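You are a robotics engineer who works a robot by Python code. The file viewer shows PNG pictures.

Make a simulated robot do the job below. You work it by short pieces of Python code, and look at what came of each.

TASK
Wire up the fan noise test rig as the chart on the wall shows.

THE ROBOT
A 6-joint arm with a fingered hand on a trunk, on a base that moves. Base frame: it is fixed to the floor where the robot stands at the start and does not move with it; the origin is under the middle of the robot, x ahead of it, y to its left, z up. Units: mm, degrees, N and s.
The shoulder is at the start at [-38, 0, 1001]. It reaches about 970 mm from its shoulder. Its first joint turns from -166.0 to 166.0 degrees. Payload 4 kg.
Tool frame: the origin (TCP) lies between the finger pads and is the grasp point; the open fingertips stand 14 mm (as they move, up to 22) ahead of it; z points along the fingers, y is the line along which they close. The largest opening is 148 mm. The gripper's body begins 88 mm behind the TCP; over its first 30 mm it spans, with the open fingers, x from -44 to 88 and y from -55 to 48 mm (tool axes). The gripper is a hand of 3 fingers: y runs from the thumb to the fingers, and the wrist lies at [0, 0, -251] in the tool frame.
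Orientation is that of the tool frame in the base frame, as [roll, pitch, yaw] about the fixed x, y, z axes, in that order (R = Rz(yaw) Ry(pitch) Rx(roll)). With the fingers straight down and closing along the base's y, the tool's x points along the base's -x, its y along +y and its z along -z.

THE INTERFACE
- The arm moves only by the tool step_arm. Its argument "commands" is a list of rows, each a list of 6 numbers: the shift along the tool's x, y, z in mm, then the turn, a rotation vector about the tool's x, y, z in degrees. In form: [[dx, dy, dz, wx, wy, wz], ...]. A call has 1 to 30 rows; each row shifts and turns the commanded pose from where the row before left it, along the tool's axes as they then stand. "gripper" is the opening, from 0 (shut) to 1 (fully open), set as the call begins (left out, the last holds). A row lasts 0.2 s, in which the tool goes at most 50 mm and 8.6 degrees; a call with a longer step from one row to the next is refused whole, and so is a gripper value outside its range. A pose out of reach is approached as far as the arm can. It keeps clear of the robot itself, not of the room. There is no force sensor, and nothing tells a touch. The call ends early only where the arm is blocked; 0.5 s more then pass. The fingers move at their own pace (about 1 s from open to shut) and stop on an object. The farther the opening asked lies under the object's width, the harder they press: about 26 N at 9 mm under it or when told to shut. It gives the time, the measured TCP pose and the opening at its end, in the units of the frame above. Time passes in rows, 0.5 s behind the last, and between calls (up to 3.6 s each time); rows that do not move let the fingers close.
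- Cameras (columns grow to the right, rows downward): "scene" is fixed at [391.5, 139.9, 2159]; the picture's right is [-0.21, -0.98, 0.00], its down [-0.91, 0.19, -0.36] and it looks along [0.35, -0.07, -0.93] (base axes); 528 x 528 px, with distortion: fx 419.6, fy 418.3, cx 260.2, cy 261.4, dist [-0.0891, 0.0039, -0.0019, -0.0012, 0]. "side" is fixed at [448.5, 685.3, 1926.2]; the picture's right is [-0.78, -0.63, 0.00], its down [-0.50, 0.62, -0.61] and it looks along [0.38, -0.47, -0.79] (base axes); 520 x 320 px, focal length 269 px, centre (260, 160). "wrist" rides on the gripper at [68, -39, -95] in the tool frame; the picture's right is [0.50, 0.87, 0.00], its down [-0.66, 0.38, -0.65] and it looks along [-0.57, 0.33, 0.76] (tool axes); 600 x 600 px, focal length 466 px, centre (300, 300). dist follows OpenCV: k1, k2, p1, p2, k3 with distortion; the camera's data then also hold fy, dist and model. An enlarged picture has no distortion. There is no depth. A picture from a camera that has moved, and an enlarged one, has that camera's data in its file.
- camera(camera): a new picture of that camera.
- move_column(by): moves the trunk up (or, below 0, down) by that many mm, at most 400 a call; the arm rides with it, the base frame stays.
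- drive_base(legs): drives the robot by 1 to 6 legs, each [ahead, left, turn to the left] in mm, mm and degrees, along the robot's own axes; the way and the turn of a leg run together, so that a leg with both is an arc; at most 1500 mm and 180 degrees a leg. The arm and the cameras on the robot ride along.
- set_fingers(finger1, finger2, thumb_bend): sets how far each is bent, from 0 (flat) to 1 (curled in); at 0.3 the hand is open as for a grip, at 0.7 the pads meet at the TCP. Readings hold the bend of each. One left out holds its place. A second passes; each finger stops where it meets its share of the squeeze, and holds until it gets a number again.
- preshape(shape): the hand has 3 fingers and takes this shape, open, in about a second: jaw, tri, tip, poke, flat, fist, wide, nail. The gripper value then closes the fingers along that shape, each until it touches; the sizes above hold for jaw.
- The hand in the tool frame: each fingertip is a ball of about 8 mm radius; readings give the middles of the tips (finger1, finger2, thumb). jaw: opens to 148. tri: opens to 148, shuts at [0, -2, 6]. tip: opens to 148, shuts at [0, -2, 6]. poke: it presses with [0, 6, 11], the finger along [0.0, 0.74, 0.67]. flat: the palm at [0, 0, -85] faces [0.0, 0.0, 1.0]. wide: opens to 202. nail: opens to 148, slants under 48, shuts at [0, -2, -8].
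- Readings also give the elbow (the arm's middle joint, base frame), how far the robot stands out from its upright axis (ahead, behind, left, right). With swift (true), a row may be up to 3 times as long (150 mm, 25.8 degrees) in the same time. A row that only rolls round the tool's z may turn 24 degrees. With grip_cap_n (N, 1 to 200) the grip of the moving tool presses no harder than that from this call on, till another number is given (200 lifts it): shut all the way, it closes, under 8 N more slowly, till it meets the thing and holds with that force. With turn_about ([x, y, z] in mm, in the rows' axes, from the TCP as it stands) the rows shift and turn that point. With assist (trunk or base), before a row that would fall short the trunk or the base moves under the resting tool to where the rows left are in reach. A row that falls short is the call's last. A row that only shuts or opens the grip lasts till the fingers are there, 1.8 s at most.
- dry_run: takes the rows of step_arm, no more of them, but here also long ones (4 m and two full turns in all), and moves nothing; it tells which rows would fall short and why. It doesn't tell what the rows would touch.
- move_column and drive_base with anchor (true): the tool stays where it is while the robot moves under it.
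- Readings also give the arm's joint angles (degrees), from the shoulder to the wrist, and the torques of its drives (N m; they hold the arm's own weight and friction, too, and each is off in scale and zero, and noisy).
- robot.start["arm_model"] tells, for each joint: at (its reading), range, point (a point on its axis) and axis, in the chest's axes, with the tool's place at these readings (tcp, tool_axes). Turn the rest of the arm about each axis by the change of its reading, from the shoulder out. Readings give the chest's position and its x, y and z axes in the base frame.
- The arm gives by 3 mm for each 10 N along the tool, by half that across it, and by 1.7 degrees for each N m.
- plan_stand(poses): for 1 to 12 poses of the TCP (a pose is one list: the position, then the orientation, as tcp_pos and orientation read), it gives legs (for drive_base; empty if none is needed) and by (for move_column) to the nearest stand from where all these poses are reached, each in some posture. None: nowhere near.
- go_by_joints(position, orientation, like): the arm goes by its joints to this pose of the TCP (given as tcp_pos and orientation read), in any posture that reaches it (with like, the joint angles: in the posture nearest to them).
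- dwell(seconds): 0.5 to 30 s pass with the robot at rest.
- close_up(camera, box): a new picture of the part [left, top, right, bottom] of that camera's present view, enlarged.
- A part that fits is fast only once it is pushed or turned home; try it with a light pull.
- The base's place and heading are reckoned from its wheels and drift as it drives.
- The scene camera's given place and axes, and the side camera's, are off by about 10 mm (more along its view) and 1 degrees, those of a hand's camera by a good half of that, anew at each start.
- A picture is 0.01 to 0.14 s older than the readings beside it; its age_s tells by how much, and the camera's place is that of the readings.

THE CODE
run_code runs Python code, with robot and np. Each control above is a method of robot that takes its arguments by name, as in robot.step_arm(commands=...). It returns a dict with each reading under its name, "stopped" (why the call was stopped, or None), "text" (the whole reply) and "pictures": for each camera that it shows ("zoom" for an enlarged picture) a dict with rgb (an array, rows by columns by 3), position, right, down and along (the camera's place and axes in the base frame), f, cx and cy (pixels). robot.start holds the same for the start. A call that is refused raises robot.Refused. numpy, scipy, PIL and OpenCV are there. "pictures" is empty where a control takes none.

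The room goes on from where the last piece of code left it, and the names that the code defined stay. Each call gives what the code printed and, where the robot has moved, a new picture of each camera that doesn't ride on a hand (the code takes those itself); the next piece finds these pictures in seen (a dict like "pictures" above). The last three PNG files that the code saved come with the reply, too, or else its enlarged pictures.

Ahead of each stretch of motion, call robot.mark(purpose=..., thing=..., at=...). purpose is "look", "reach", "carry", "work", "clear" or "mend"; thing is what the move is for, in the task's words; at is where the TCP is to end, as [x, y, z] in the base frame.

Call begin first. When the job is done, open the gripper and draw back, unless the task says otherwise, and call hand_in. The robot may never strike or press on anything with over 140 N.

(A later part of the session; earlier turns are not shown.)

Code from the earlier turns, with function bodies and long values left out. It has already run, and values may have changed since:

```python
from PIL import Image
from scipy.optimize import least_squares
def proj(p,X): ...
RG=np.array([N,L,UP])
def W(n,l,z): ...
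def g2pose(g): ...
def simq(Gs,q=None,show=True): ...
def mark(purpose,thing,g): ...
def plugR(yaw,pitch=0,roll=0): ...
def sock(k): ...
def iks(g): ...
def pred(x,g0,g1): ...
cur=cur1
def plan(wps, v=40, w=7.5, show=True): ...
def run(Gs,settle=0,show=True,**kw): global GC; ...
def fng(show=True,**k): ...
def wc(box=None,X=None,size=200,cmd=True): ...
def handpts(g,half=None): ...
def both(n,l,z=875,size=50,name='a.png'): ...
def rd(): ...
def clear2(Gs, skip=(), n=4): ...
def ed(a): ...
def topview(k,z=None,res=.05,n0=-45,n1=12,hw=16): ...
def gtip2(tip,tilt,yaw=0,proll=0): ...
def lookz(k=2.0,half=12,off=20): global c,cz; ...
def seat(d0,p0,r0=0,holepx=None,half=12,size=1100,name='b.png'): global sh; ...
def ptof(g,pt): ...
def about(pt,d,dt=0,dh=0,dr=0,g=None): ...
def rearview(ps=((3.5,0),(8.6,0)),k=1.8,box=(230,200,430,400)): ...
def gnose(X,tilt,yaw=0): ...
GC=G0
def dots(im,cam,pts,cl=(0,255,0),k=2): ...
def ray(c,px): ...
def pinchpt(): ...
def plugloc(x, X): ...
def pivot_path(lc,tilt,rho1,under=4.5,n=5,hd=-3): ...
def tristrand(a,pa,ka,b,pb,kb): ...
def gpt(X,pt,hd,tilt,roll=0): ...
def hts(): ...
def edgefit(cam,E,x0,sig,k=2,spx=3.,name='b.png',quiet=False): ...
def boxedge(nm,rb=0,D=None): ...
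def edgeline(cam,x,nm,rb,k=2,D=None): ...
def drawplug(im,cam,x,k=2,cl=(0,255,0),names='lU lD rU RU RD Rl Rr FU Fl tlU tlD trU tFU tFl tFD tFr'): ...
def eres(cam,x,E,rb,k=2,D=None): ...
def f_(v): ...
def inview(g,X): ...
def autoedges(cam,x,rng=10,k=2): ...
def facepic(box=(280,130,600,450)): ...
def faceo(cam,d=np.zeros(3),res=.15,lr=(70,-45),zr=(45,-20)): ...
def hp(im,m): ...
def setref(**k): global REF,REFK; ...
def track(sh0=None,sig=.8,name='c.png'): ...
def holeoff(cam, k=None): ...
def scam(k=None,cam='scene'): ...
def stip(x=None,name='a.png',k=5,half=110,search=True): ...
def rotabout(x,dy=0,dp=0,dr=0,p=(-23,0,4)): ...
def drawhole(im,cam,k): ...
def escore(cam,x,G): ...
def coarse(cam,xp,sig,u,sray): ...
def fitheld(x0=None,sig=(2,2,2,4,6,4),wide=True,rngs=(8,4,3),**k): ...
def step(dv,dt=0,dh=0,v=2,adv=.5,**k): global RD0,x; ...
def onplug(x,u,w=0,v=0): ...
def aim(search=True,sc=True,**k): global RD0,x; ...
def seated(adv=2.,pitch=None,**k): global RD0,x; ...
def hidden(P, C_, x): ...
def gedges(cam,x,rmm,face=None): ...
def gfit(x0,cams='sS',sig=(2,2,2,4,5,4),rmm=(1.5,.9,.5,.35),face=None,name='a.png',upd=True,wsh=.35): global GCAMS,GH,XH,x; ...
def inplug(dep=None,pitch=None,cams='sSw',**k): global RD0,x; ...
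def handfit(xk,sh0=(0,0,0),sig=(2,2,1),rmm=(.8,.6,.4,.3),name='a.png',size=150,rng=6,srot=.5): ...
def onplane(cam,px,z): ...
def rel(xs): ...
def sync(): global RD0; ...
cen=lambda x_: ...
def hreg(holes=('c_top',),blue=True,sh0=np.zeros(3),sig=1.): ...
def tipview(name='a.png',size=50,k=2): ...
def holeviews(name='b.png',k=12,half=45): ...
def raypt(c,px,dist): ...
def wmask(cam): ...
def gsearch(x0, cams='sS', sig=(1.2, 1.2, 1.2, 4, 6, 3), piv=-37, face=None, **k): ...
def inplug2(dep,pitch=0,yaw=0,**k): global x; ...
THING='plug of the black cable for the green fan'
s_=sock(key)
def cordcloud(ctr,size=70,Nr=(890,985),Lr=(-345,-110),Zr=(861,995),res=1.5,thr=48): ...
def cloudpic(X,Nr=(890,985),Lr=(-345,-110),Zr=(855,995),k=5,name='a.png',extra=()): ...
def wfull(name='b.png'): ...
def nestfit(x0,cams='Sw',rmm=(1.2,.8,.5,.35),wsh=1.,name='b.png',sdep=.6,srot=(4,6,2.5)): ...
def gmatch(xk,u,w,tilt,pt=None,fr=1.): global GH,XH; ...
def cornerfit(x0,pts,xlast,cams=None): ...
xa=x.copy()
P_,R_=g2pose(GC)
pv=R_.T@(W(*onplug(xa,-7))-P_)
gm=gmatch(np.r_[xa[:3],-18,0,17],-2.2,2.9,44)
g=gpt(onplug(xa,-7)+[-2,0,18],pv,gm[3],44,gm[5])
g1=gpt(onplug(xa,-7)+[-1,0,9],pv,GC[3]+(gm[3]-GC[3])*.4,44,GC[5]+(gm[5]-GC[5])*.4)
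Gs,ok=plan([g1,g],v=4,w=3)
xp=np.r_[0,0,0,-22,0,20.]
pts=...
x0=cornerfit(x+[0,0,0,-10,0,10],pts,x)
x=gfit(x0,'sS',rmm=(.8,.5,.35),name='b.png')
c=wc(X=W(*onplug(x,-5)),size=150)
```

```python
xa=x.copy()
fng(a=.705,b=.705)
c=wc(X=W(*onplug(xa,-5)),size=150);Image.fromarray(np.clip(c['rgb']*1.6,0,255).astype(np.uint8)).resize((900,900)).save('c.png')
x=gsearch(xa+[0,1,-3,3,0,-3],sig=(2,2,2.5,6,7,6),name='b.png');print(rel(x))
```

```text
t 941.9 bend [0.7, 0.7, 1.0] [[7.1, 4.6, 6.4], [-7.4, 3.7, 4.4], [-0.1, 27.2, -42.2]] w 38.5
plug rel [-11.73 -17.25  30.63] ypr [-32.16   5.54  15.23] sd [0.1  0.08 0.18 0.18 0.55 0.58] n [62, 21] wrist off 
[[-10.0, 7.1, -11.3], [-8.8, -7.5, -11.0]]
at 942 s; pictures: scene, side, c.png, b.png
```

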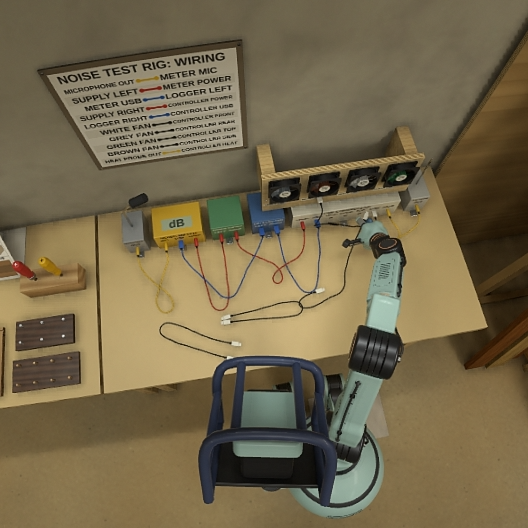

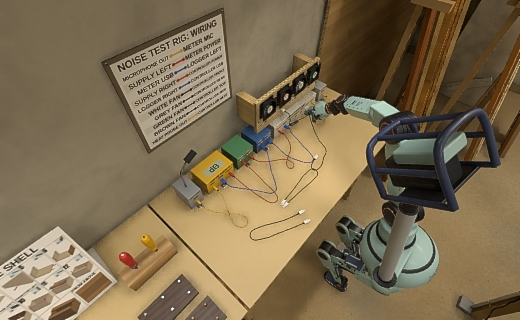

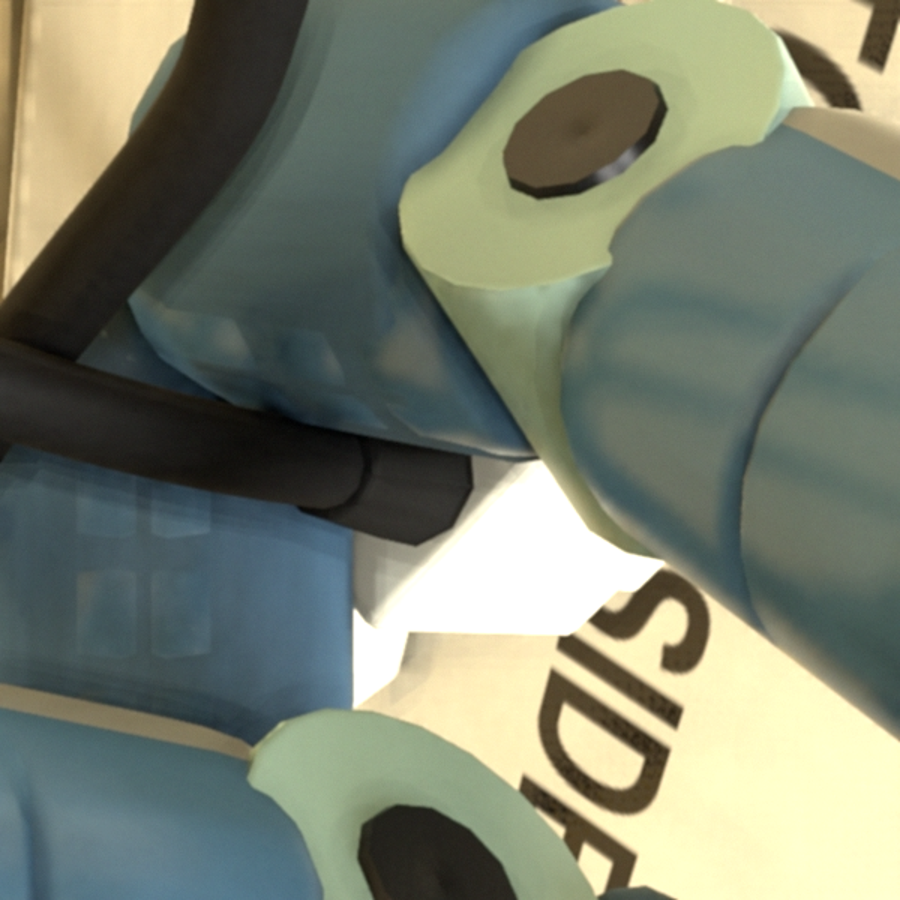

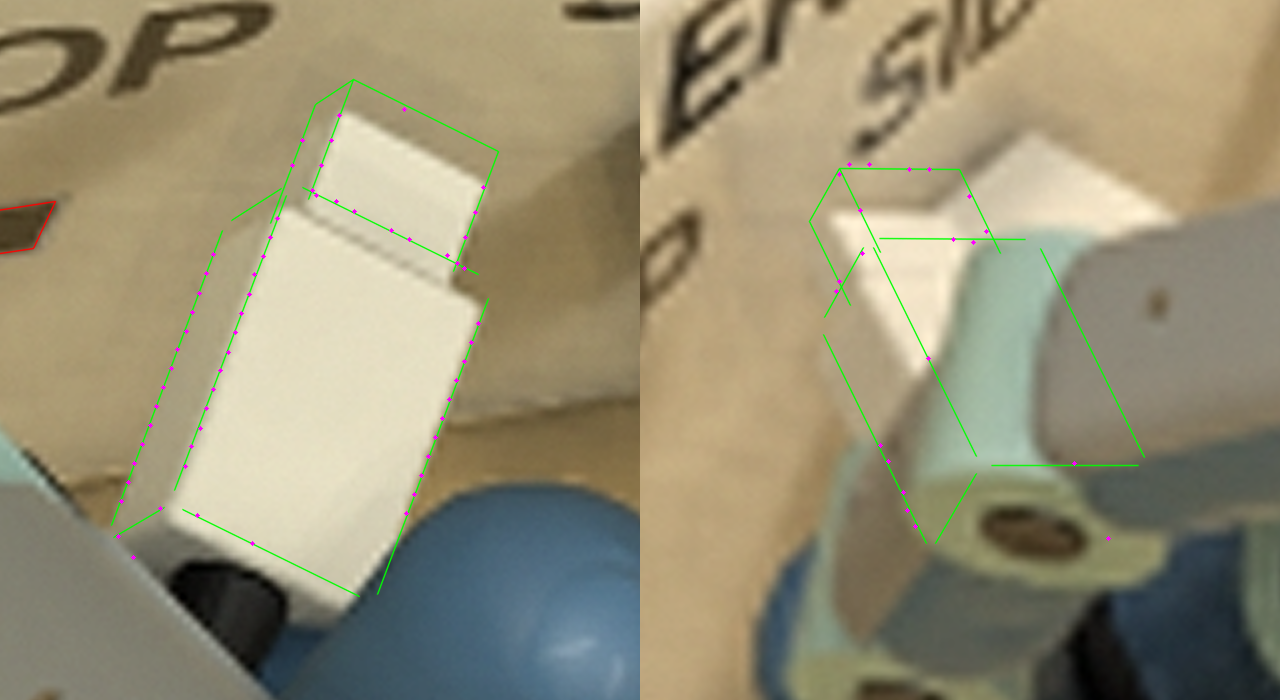

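```python
pts=[[((30,4.8,2.5),(340,110)),((30,-4.8,2.5),(487,182)),((22,7,4.5),(283,205)),((22,-7,4.5),(483,305)),((0,7,4.5),(165,515)),((22,7,-4.5),(212,250)),((0,-7,4.5),(350,612))],
     [((30,4.8,2.5),(828,211)),((30,-4.8,2.5),(947,210)),((22,7,-4.5),(822,372))]]
x0=cornerfit(x,pts,x)
x=gfit(x0,'sS',rmm=(.8,.5,.35),name='b.png');print(rel(x))
def inhand(x,g=None):
    g=GC if g is None else g;g2=g.copy();g2[3:]=[0,45,0];y=pred(x,g,g2);return np.r_[plugloc(y,g2[:3]*0+ptof(g2,[0,3,5]))+[30,0,0],y[3:]].round(1)
print('P4 point in plug, ypr at tilt 45',inhand(x))
```

```text
[-11.83 -17.45  26.44] [-32.27   1.    13.35] [-0.   0.  -0.1  0.1 -0.3 -0.5  0.5 -0.2 -0.3 -0.1 -0.1  0.1  1.4  0.5  0.1  0.1  0.4  0.2 -0.9 -0.2]
plug rel [-11.84 -17.48  26.53] ypr [-32.53   2.26  14.93] sd [0.06 0.06 0.11 0.15 0.3  0.46] n [84, 44] wrist off 
[[-9.3, 7.6, -9.5], [-7.9, -7.0, -9.2]]
P4 point in plug, ypr at tilt 45 [ -9.8   0.2  -9.7 -13.3   7.3  -1.4]
at 942 s; pictures: b.png
```

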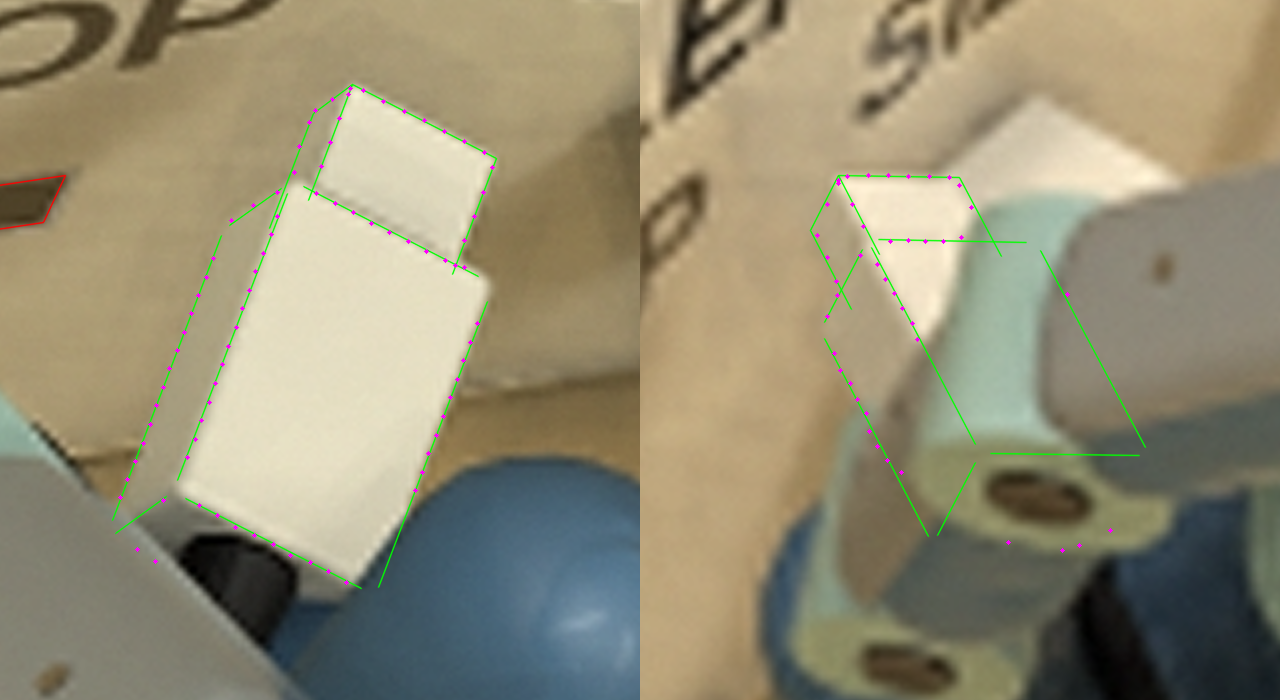

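```python
xa=x.copy();PP4=np.array([0,3,5.])
gm=gmatch(np.r_[xa[:3],-30,0,15],-2.2,2.9,44)
g=gpt(onplug(xa,-9.5,-2.),PP4,gm[3],44,gm[5]);print(g,GC)
Gs,ok=plan([g],v=3,w=3);simq(Gs);print(clear2(Gs),ok,len(Gs))
if ok:
    fng(a=.675,b=.675);run(Gs,settle=1)
    x=gsearch(xa,sig=(2,2,2.5,5,6,5),name='b.png');print(rel(x),inhand(x))
    c=wc(X=W(*onplug(xa,-5)),size=150);Image.fromarray(np.clip(c['rgb']*1.6,0,255).astype(np.uint8)).resize((900,900)).save('c.png')
```

```text
[ 932.88 -274.56  934.6   -30.     44.     15.  ] [ 934.08 -274.5   927.06  -18.     44.     17.  ]
6 rows 1 0 every row is in reach []
n 6 end q [ 22.  10. 100.  35.  15. -14.] min [ 22.  10.  99.  35.  15. -48.] max [ 27.  12. 100.  61.  24. -14.] step [ 1.  1.  1.  8.  3. 10.] err 0.0
[(29.8, 'device', 'f1tip'), (37.2, 'device', 'f2tip'), (39.2, 'c_side', 'f2tipdip'), (46.3, 'table', 'f2tip')] True 6
t 942.8 bend [0.67, 0.67, 1.0] [[12.1, 7.3, 6.6], [-11.3, 6.4, 4.7], [-0.1, 27.2, -42.2]] w 38.4
t 944.6 g [ 931.9  -276.29  934.59  -30.03   43.8    15.1 ] err [-0.98 -1.72 -0.01 -0.03 -0.2   0.1 ] q [ 22.5   9.8  99.7  35.8  15.  -15.2] tips [[12.1, 7.3, 6.6], [-12.2, 7.1, 6.6]]
plug rel [ -9.78 -16.6   33.99] ypr [-35.04   6.26  -1.49] sd [0.12 0.24 0.31 0.6  0.59 1.72] n [20, 12] wrist off 
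[[-7.8, 8.5, -1.7], [-6.6, -14.7, -8.9]] [-11.5  -2.9  -6.5  -3.3   8.3 -16.5]
at 945 s; pictures: scene, side, b.png, c.png
```

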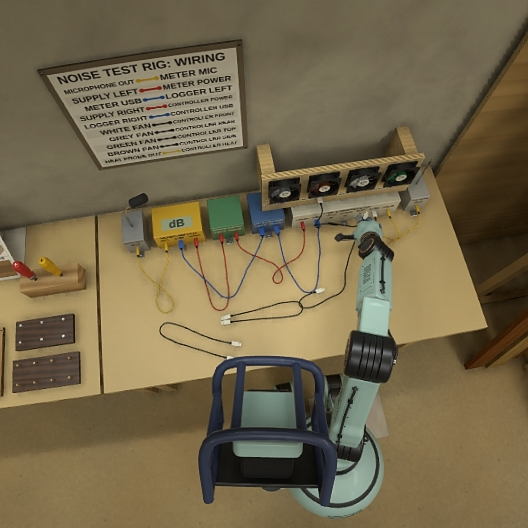

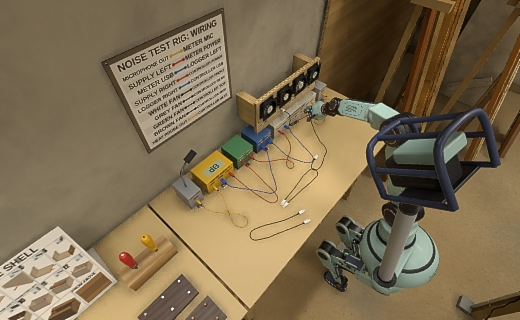

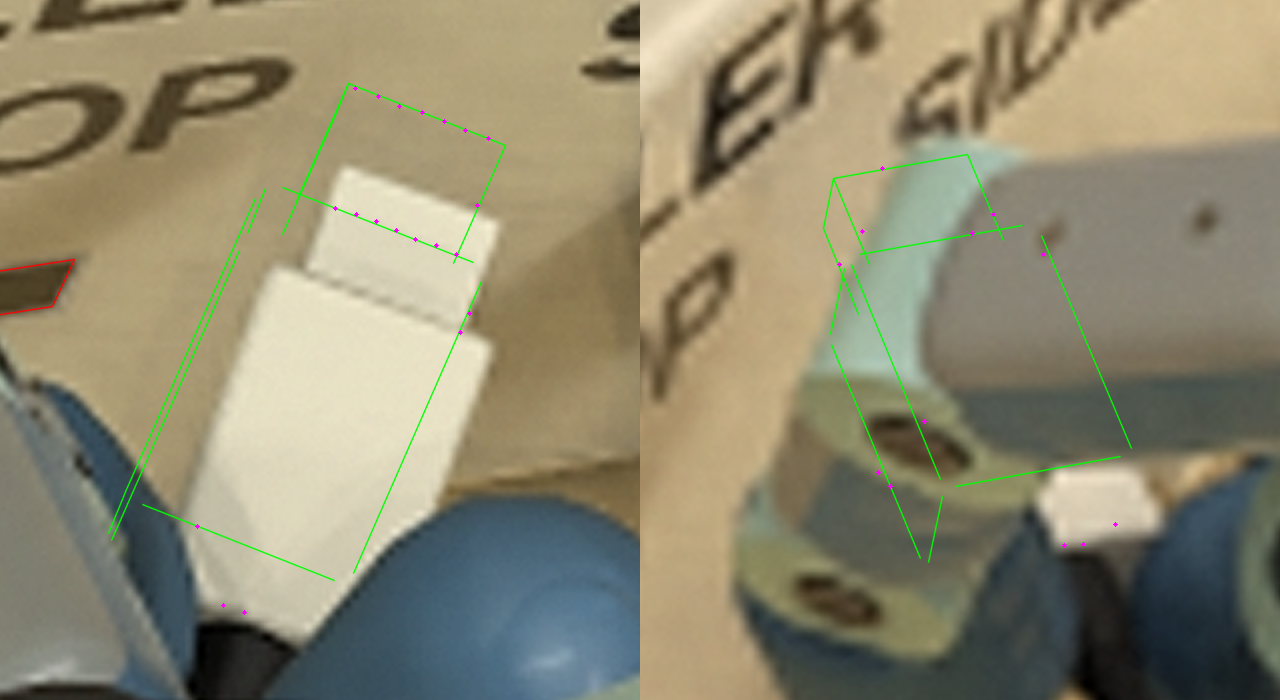

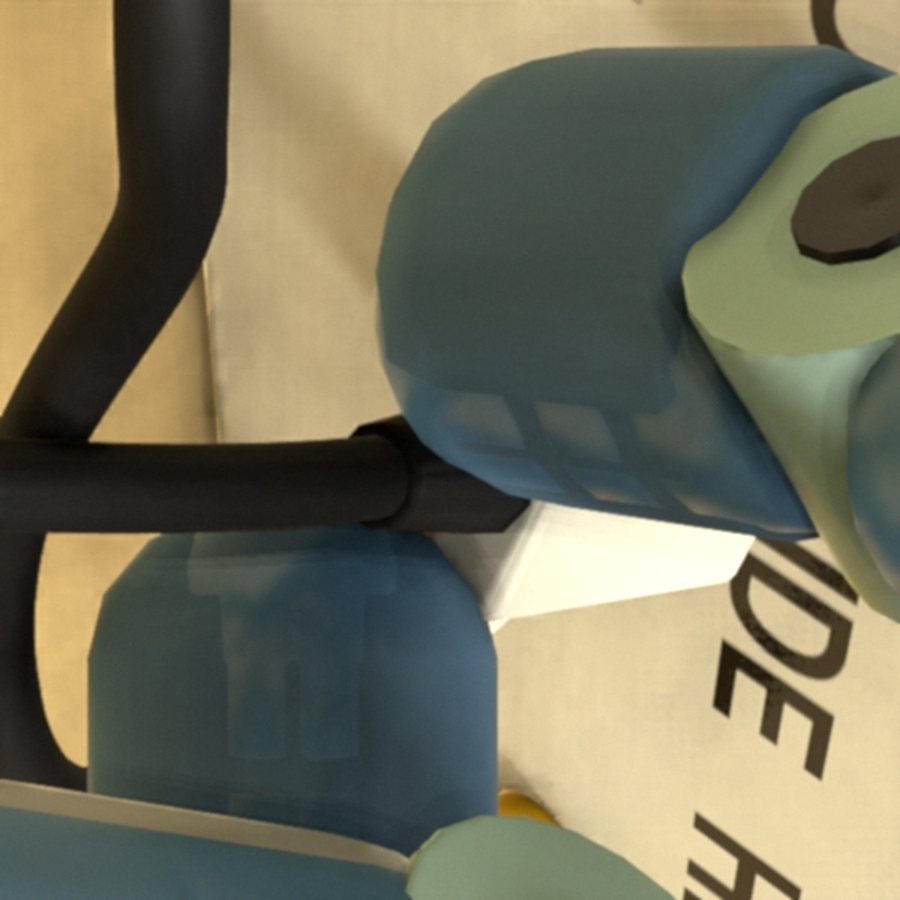

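```python
def cornerfit2(x0,pts,xlast,wp=(),cw=None,sz=900,pri=(3,3,3,6,6,6)):
    ob=[]
    for i,c_ in enumerate(GCAMS[:len(pts)]):
        _,sc=gedges(c_,xlast,.5,None);k=max(1,round(15/sc));cx,cy=(proj(c_,W(*onplug(xlast,15)))*k).astype(int)
        for (u,v,w),(px,py) in pts[i]: ob.append((c_,(u,w,v),(np.array([px-640*i+cx-320,py+cy-350])-(k-1)/2)/k,sc))
    for (u,v,w),p in wp:
        k=sz/cw['rgb'].shape[1];ob.append((cw,(u,w,v),(np.array(p)+.5)/k-.5,2*cw['f']/120))
    o=least_squares(lambda x:np.r_[np.concatenate([(proj(c_,W(*onplug(x,*p)))-q)/sc for c_,p,q,sc in ob]),(x-x0)/np.array(pri)*.3],x0,loss='soft_l1',f_scale=.4);print(o.x[:3]-s_,o.x[3:],o.fun[:-6].round(1));return o.x
pts=[[((30,4.8,2.5),(342,164)),((30,-4.8,2.5),(501,221)),((22,7,4.5),(273,260)),((22,-7,4.5),(495,346))]]
x0=cornerfit2(xa,pts,x,[((0,-7,4.5),(490,636)),((22,-7,4.5),(732,584))],c)
x=gfit(x0,'sSw',rmm=(.8,.5,.35),wsh=1.,name='b.png');print(rel(x),inhand(x))
```

```text
[-11.42 -17.07  27.21] [-31.58   5.37   5.15] [-0.  -0.  -0.2  0.2 -0.  -0.2  0.3 -0.  -0.1 -0.   0.   0.1]
plug rel [-11.53 -17.31  27.33] ypr [-32.45   5.61   0.81] sd [0.1  0.11 0.21 0.26 0.26 1.04] n [33, 16, 17] wrist off [-0.16  0.   -0.33]
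[[-5.6, 11.7, 3.9], [-5.4, -11.8, -2.2]] [ -9.8   0.3  -0.4  -0.9   7.  -14.2]
at 945 s; pictures: b.png
```

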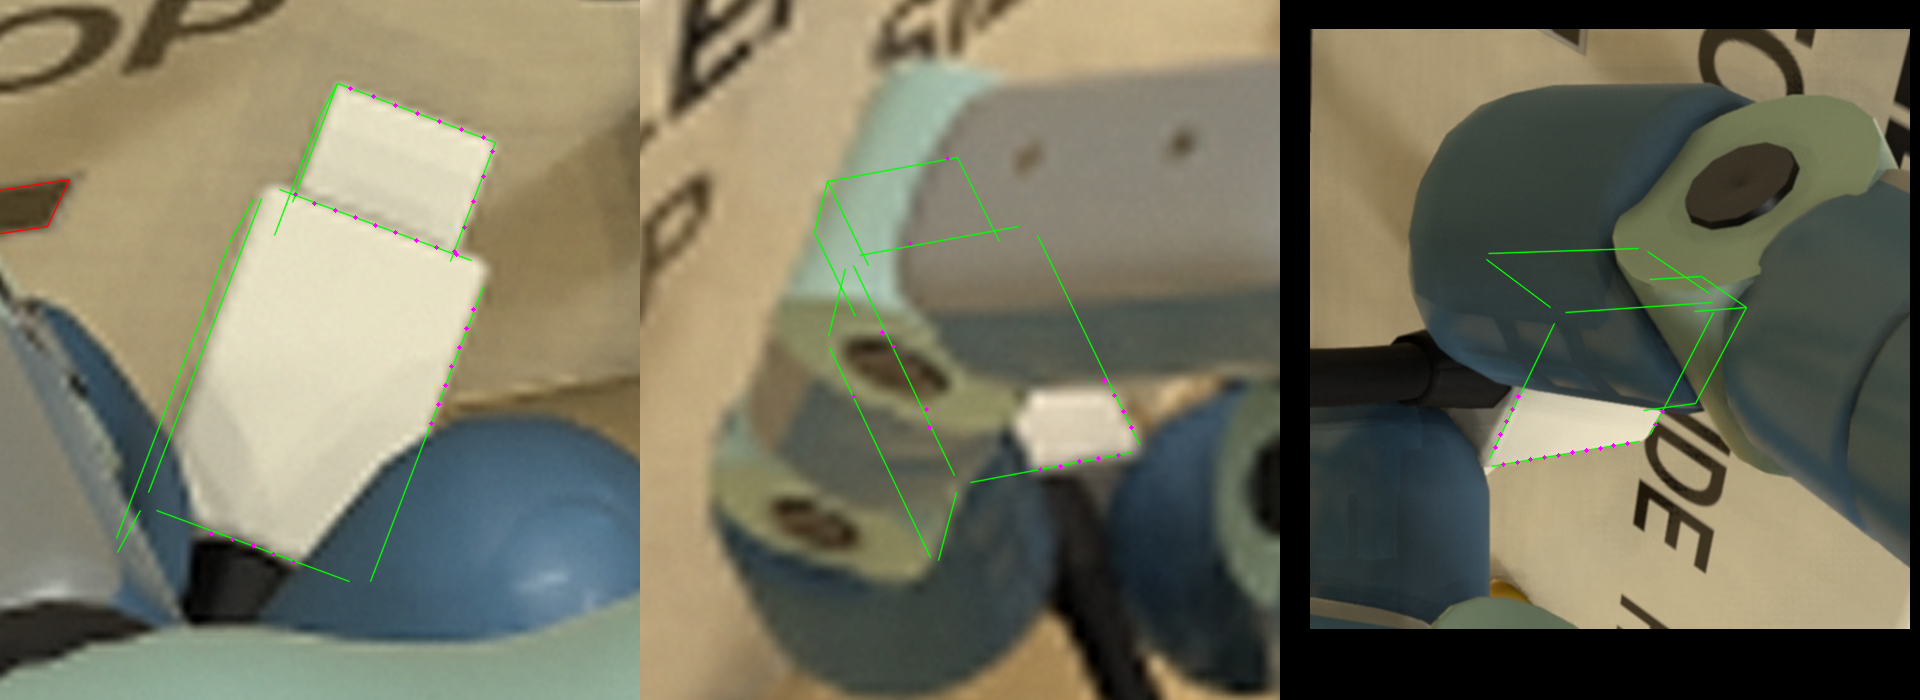

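```python
xa=x.copy()
g=gpt(onplug(xa,-10.3,-.6),PP4,-31,44,3);print(g,GC,inhand(xa,g))
Gs,ok=plan([g],v=3,w=3);simq(Gs);print(clear2(Gs),ok,len(Gs))
```

```text
[ 933.67 -272.19  934.77  -31.     44.      3.  ] [ 932.88 -274.56  934.6   -30.     44.     15.  ] [-10.3  -0.   -0.6  -1.2   6.7  -2.2]
6 rows 1 0 every row is in reach []
n 6 end q [ 17.  10.  97. -17.  17.  31.] min [ 17.  10.  97. -17.  14.  -8.] max [22. 10. 99. 29. 17. 31.] step [ 1.  0.  1. 14.  1. 12.] err 0.0
[(25.8, 'device', 'f1tip'), (36.5, 'c_side', 'f2tip'), (38.9, 'device', 'f2tip'), (47.3, 'device', 'thtip')] True 6
at 945 s; pictures: scene, side
```

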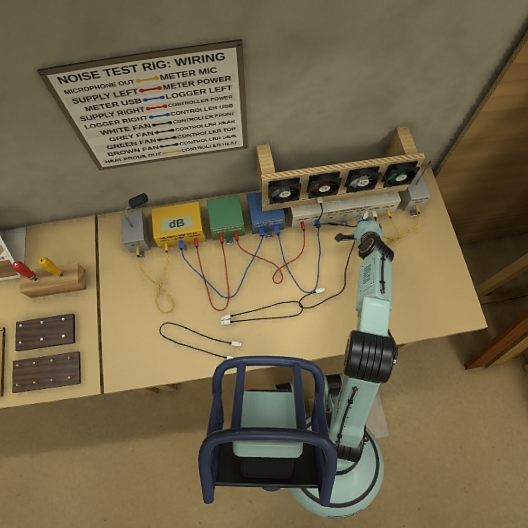

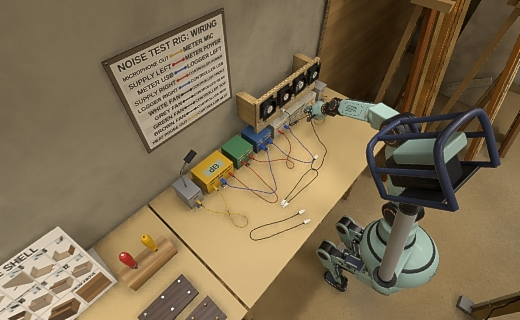

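```python
Gs,ok=plan([g],v=2,w=2);run(Gs,settle=1)
x=gfit(xa,'sSw',rmm=(2,1.5,1.1,.8,.5,.35),wsh=1.2,name='b.png');print(rel(x),inhand(x))
c=wc(X=W(*onplug(xa,-5)),size=150);Image.fromarray(np.clip(c['rgb']*1.6,0,255).astype(np.uint8)).resize((900,900)).save('c.png')
```

```text
8 rows 1 0 every row is in reach []
t 946.8 g [ 932.48 -274.17  934.55  -30.83   43.9     3.3 ] err [-1.19 -1.98 -0.22  0.17 -0.1   0.3 ] q [ 17.6  10.1  97.7 -14.3  16.8  28.5] tips [[12.1, 7.3, 6.6], [-12.2, 7.1, 6.6]]
plug rel [-11.04 -18.17  24.6 ] ypr [-30.9    6.58  -7.98] sd [0.09 0.12 0.18 0.21 0.24 1.16] n [33, 18, 17] wrist off [-0.52  0.27  2.1 ]
[[-6.4, 12.8, 6.7], [-6.7, -11.1, 2.0]] [-10.8   1.2   3.1   0.4   7.6 -11. ]
at 947 s; pictures: scene, side, b.png, c.png
```

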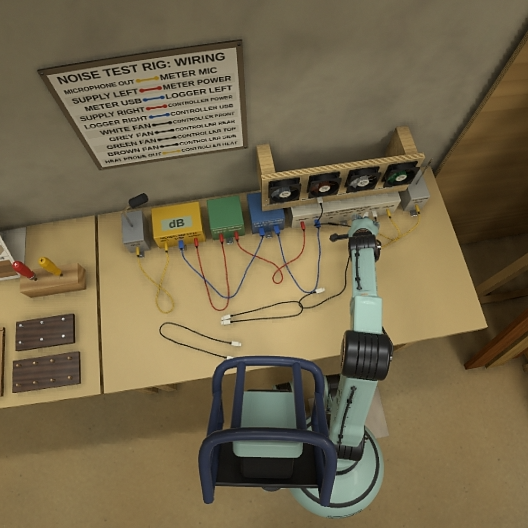

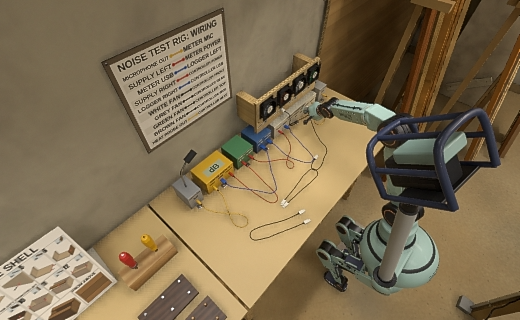

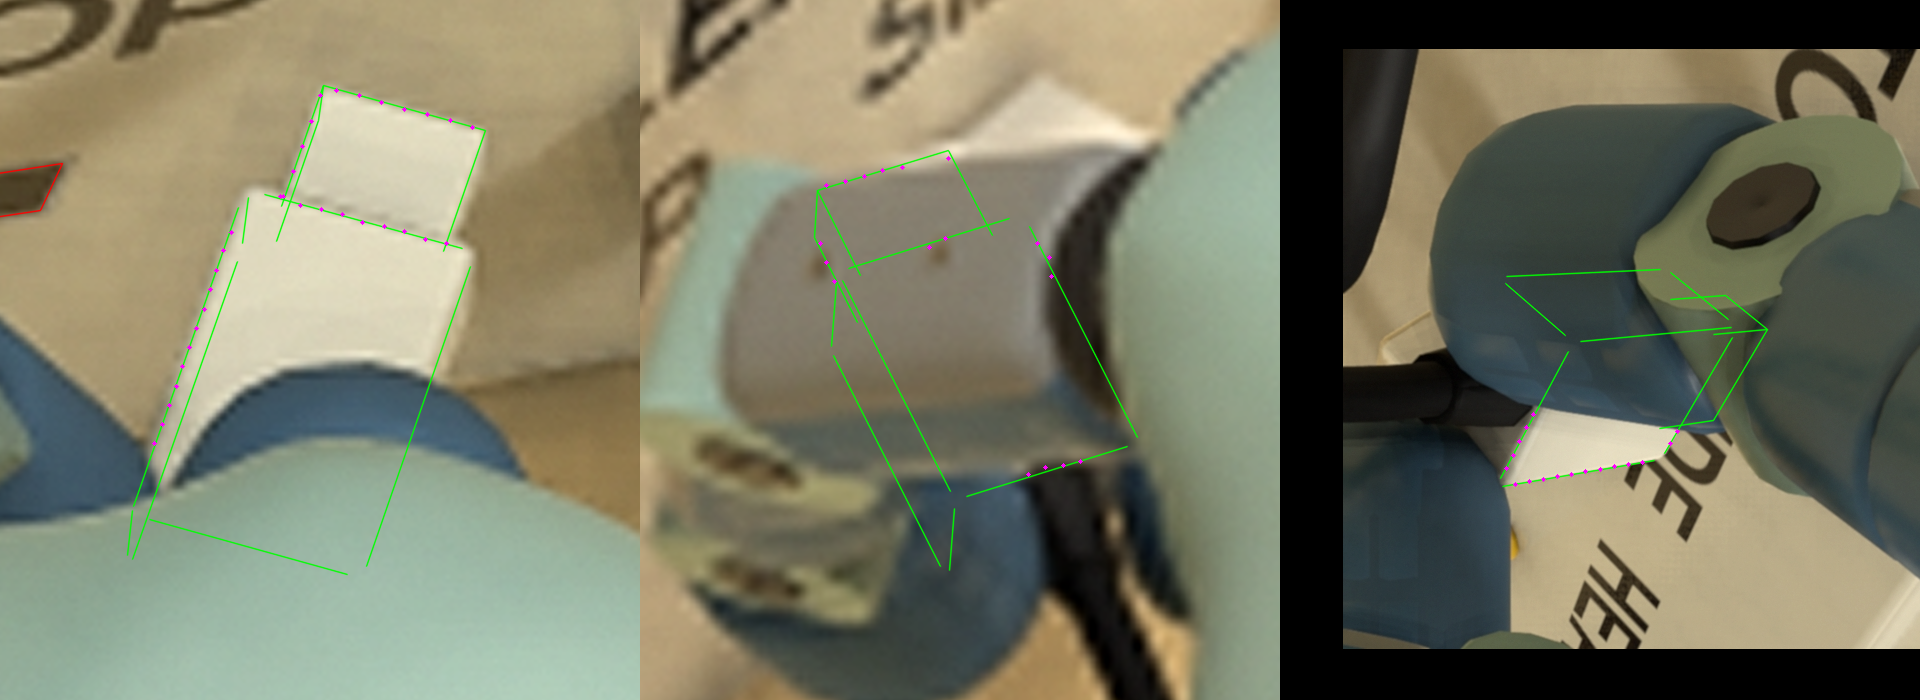

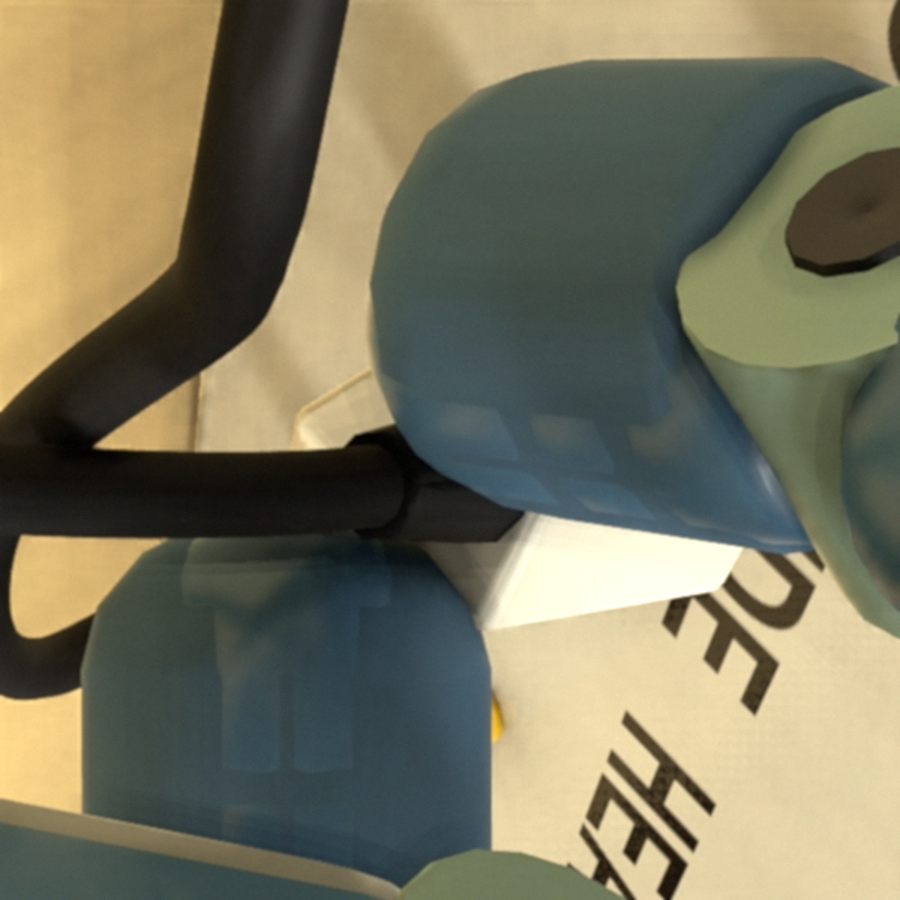

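```python
sg=sock('f_green')
for rl in (-13,0,13,20):
    for dep,tl in ((0,42),(15,46)):
        g=gpt(sg+[-39+dep,0,-1+dep*.25],PP4,0,tl,rl);print(rl,dep,clear2([g])[:3],iks(g) if 0 else '')
xa=x.copy();xa[2]+=2
fng(a=.725,b=.725)
x=gfit(xa,'sw',rmm=(2,1.5,1.1,.8,.5,.35),wsh=.5,name='b.png');print(rel(x),inhand(x))
c=wc(X=W(*onplug(xa,-5)),size=150);Image.fromarray(np.clip(c['rgb']*1.6,0,255).astype(np.uint8)).resize((900,900)).save('c.png')
```

```text
-13 0 [(14.5, 'fans', 'f2dippip'), (15.1, 'fans', 'thtip'), (20.1, 'fans', 'f1pip')] 
-13 15 [(1.8, 'fans', 'f2dippip'), (2.8, 'fans', 'thtip'), (8.3, 'fans', 'f1pip')] 
0 0 [(14.8, 'fans', 'thtip'), (16.4, 'fans', 'f1dippip'), (16.5, 'fans', 'f2dippip')] 
0 15 [(2.3, 'fans', 'thtip'), (4.1, 'fans', 'f1dippip'), (4.2, 'fans', 'f2dippip')] 
13 0 [(14.4, 'fans', 'f1dippip'), (15.1, 'fans', 'thtip'), (20.1, 'fans', 'f2pip')] 
13 15 [(1.7, 'fans', 'f1dippip'), (2.8, 'fans', 'thtip'), (8.3, 'fans', 'f2pip')] 
20 0 [(13.9, 'fans', 'f1dippip'), (15.7, 'fans', 'thtip'), (23.1, 'fans', 'f2pip')] 
20 15 [(1.7, 'fans', 'f1dippip'), (3.5, 'fans', 'thtip'), (10.5, 'panel', 'f1tip')] 
t 947.9 bend [0.7, 0.7, 1.0] [[8.0, 3.6, 6.0], [-8.2, 4.4, 6.0], [-0.5, 26.8, -42.5]] w 39.1
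plug rel [-12.15 -15.15  30.78] ypr [-28.95  14.74 -13.22] sd [0.45 0.34 0.96 0.22 0.43 0.75] n [49, 12] wrist off [1.01 0.1  0.53]
[[-7.8, 8.2, 3.8], [-7.8, -7.5, -0.2]] [ -9.1   0.4   2.2   2.8  15.6 -16.4]
at 948 s; pictures: scene, side, b.png, c.png
```

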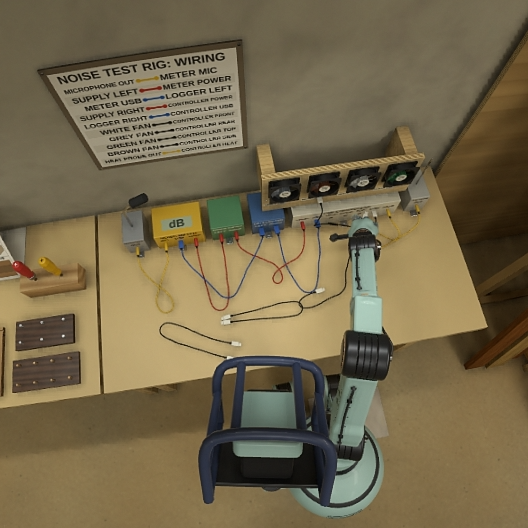

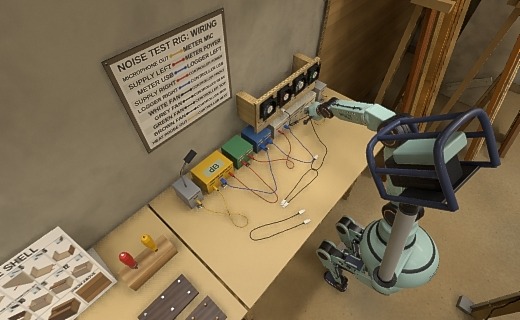

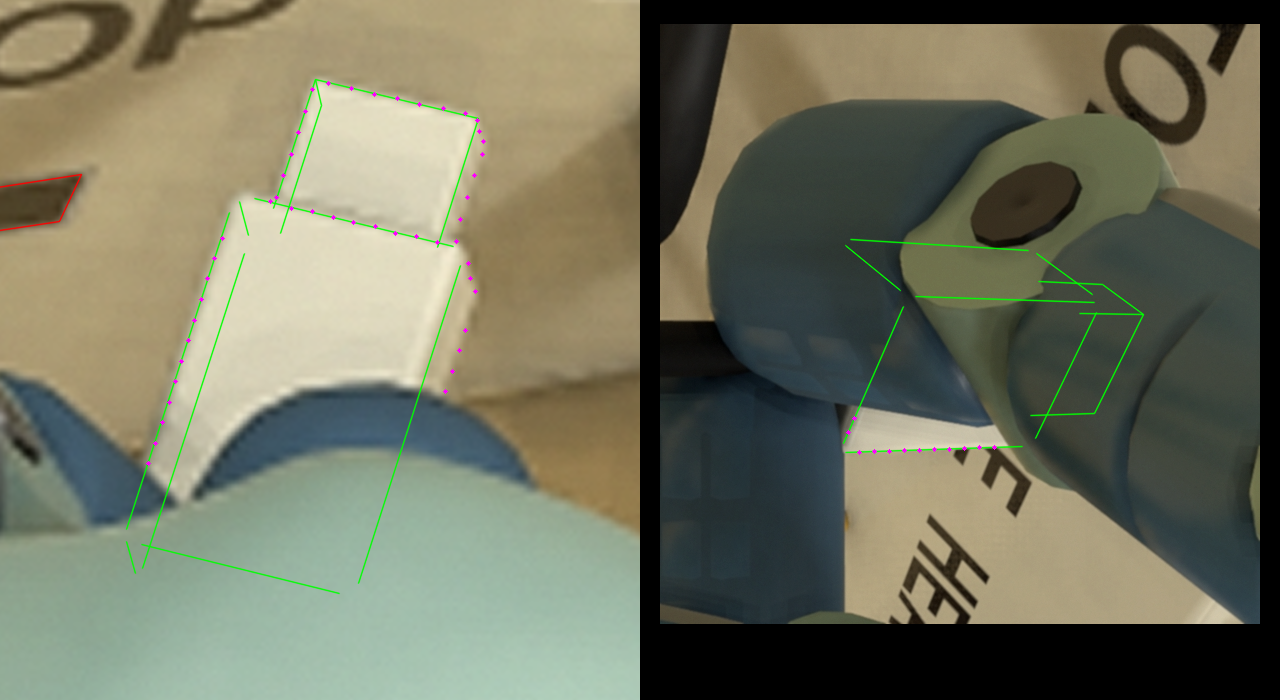

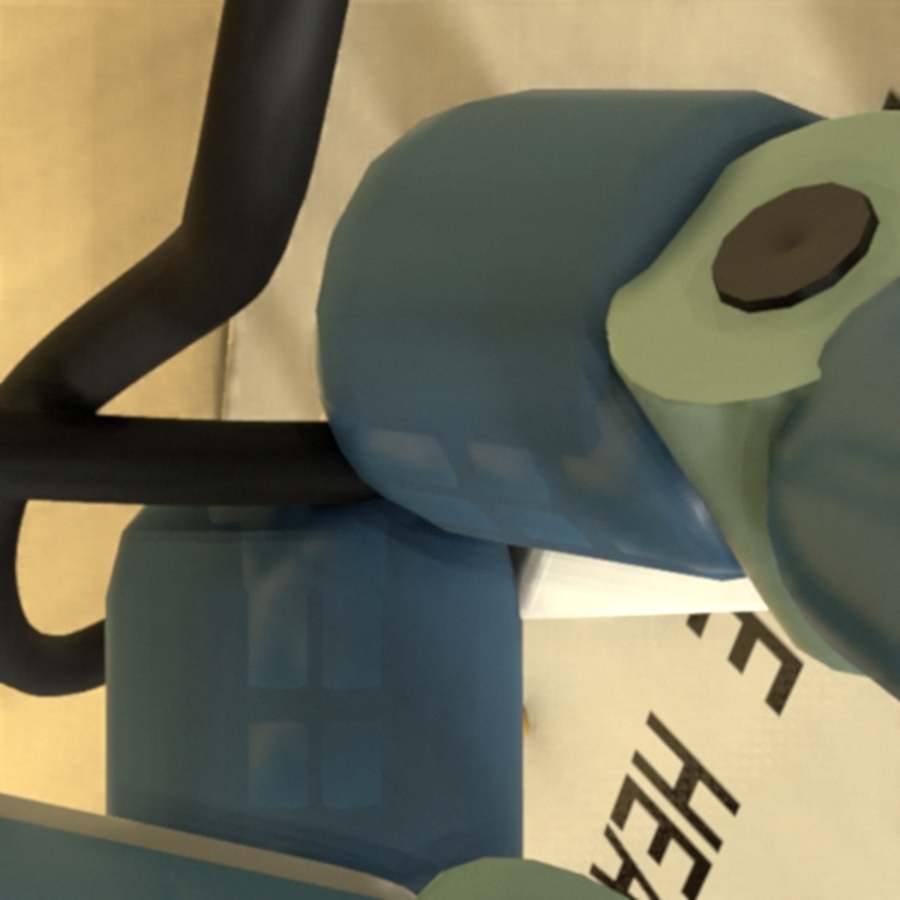

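```python
x[4]=13;XH,GH=x.copy(),GC.copy()
key='f_green';s_=sock(key);RD0=rd()
wp=[gtip2(np.array([968,-308,950.]),39,-18,-8),gtip2(np.array([982,-345,985.]),38,-5,-2),gtip2(s_+[-12,0,3],38,0,0)]
Gs,ok=plan(wp,v=16,w=4);simq(Gs);print(clear2(Gs),wp,len(Gs))
```

```text
12 rows 1 0 every row is in reach []
n 12 end q [ 40.  32.  52.  46.  67. -43.] min [ 18.  10.  52.  -7.  18. -44.] max [40. 32. 97. 46. 67. 20.] step [ 3.  4.  7. 17.  6. 19.] err 0.0
[(24.0, 'fans', 'thtip'), (25.7, 'fans', 'f1dippip'), (30.8, 'fans', 'f2pip'), (31.7, 'device', 'f2tip')] [array([ 926.2 , -295.35,  958.16,  -19.57,   39.  ,    7.98]), array([ 938.45, -343.57,  993.64,   -5.95,   38.  ,   13.91]), array([ 963.76, -375.5 , 1002.5 ,   -0.69,   38.  ,   15.89])] 12
at 948 s; pictures: scene, side
```

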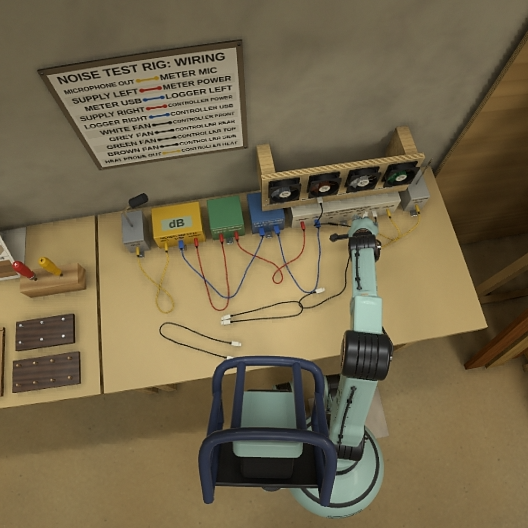

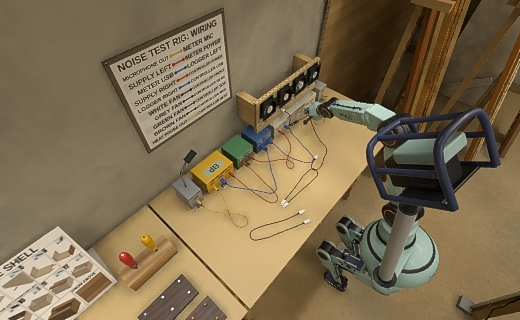

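```python
Gs,ok=plan(wp,v=12,w=3.3);mark('carry',THING,wp[-1]);run(Gs,settle=1);sync()
x=gsearch(pred(XH,GH,GC),sig=(1.5,1.5,2,3,5,4),face=s_[0],name='b.png');print(rel(x),inhand(x),cur['joint torques'])
wfull('c.png')
```

```text
15 rows 1 0 every row is in reach []
t 951.5 g [ 962.01 -377.03 1003.11   -0.63   37.9    15.8 ] err [-1.76 -1.53  0.61  0.06 -0.1  -0.09] q [ 40.2  31.7  51.8  45.6  67.4 -42.9] tips [[9.0, 4.8, 5.6], [-6.7, 5.7, 6.1]]
plug rel [-10.06   0.15   0.28] ypr [-1.36  5.32 -3.37] sd [0.05 0.07 0.11 0.3  0.43 0.52] n [55, 66] wrist off 
[[-9.4, 8.1, 6.8], [-8.6, -6.8, 1.7]] [-11.4  -0.2   3.4   0.8  12.3 -19.4] [5.04, -22.53, 0.42, -7.6, 0.8, -0.43, 0.05]
at 952 s; pictures: scene, side, b.png, c.png
```

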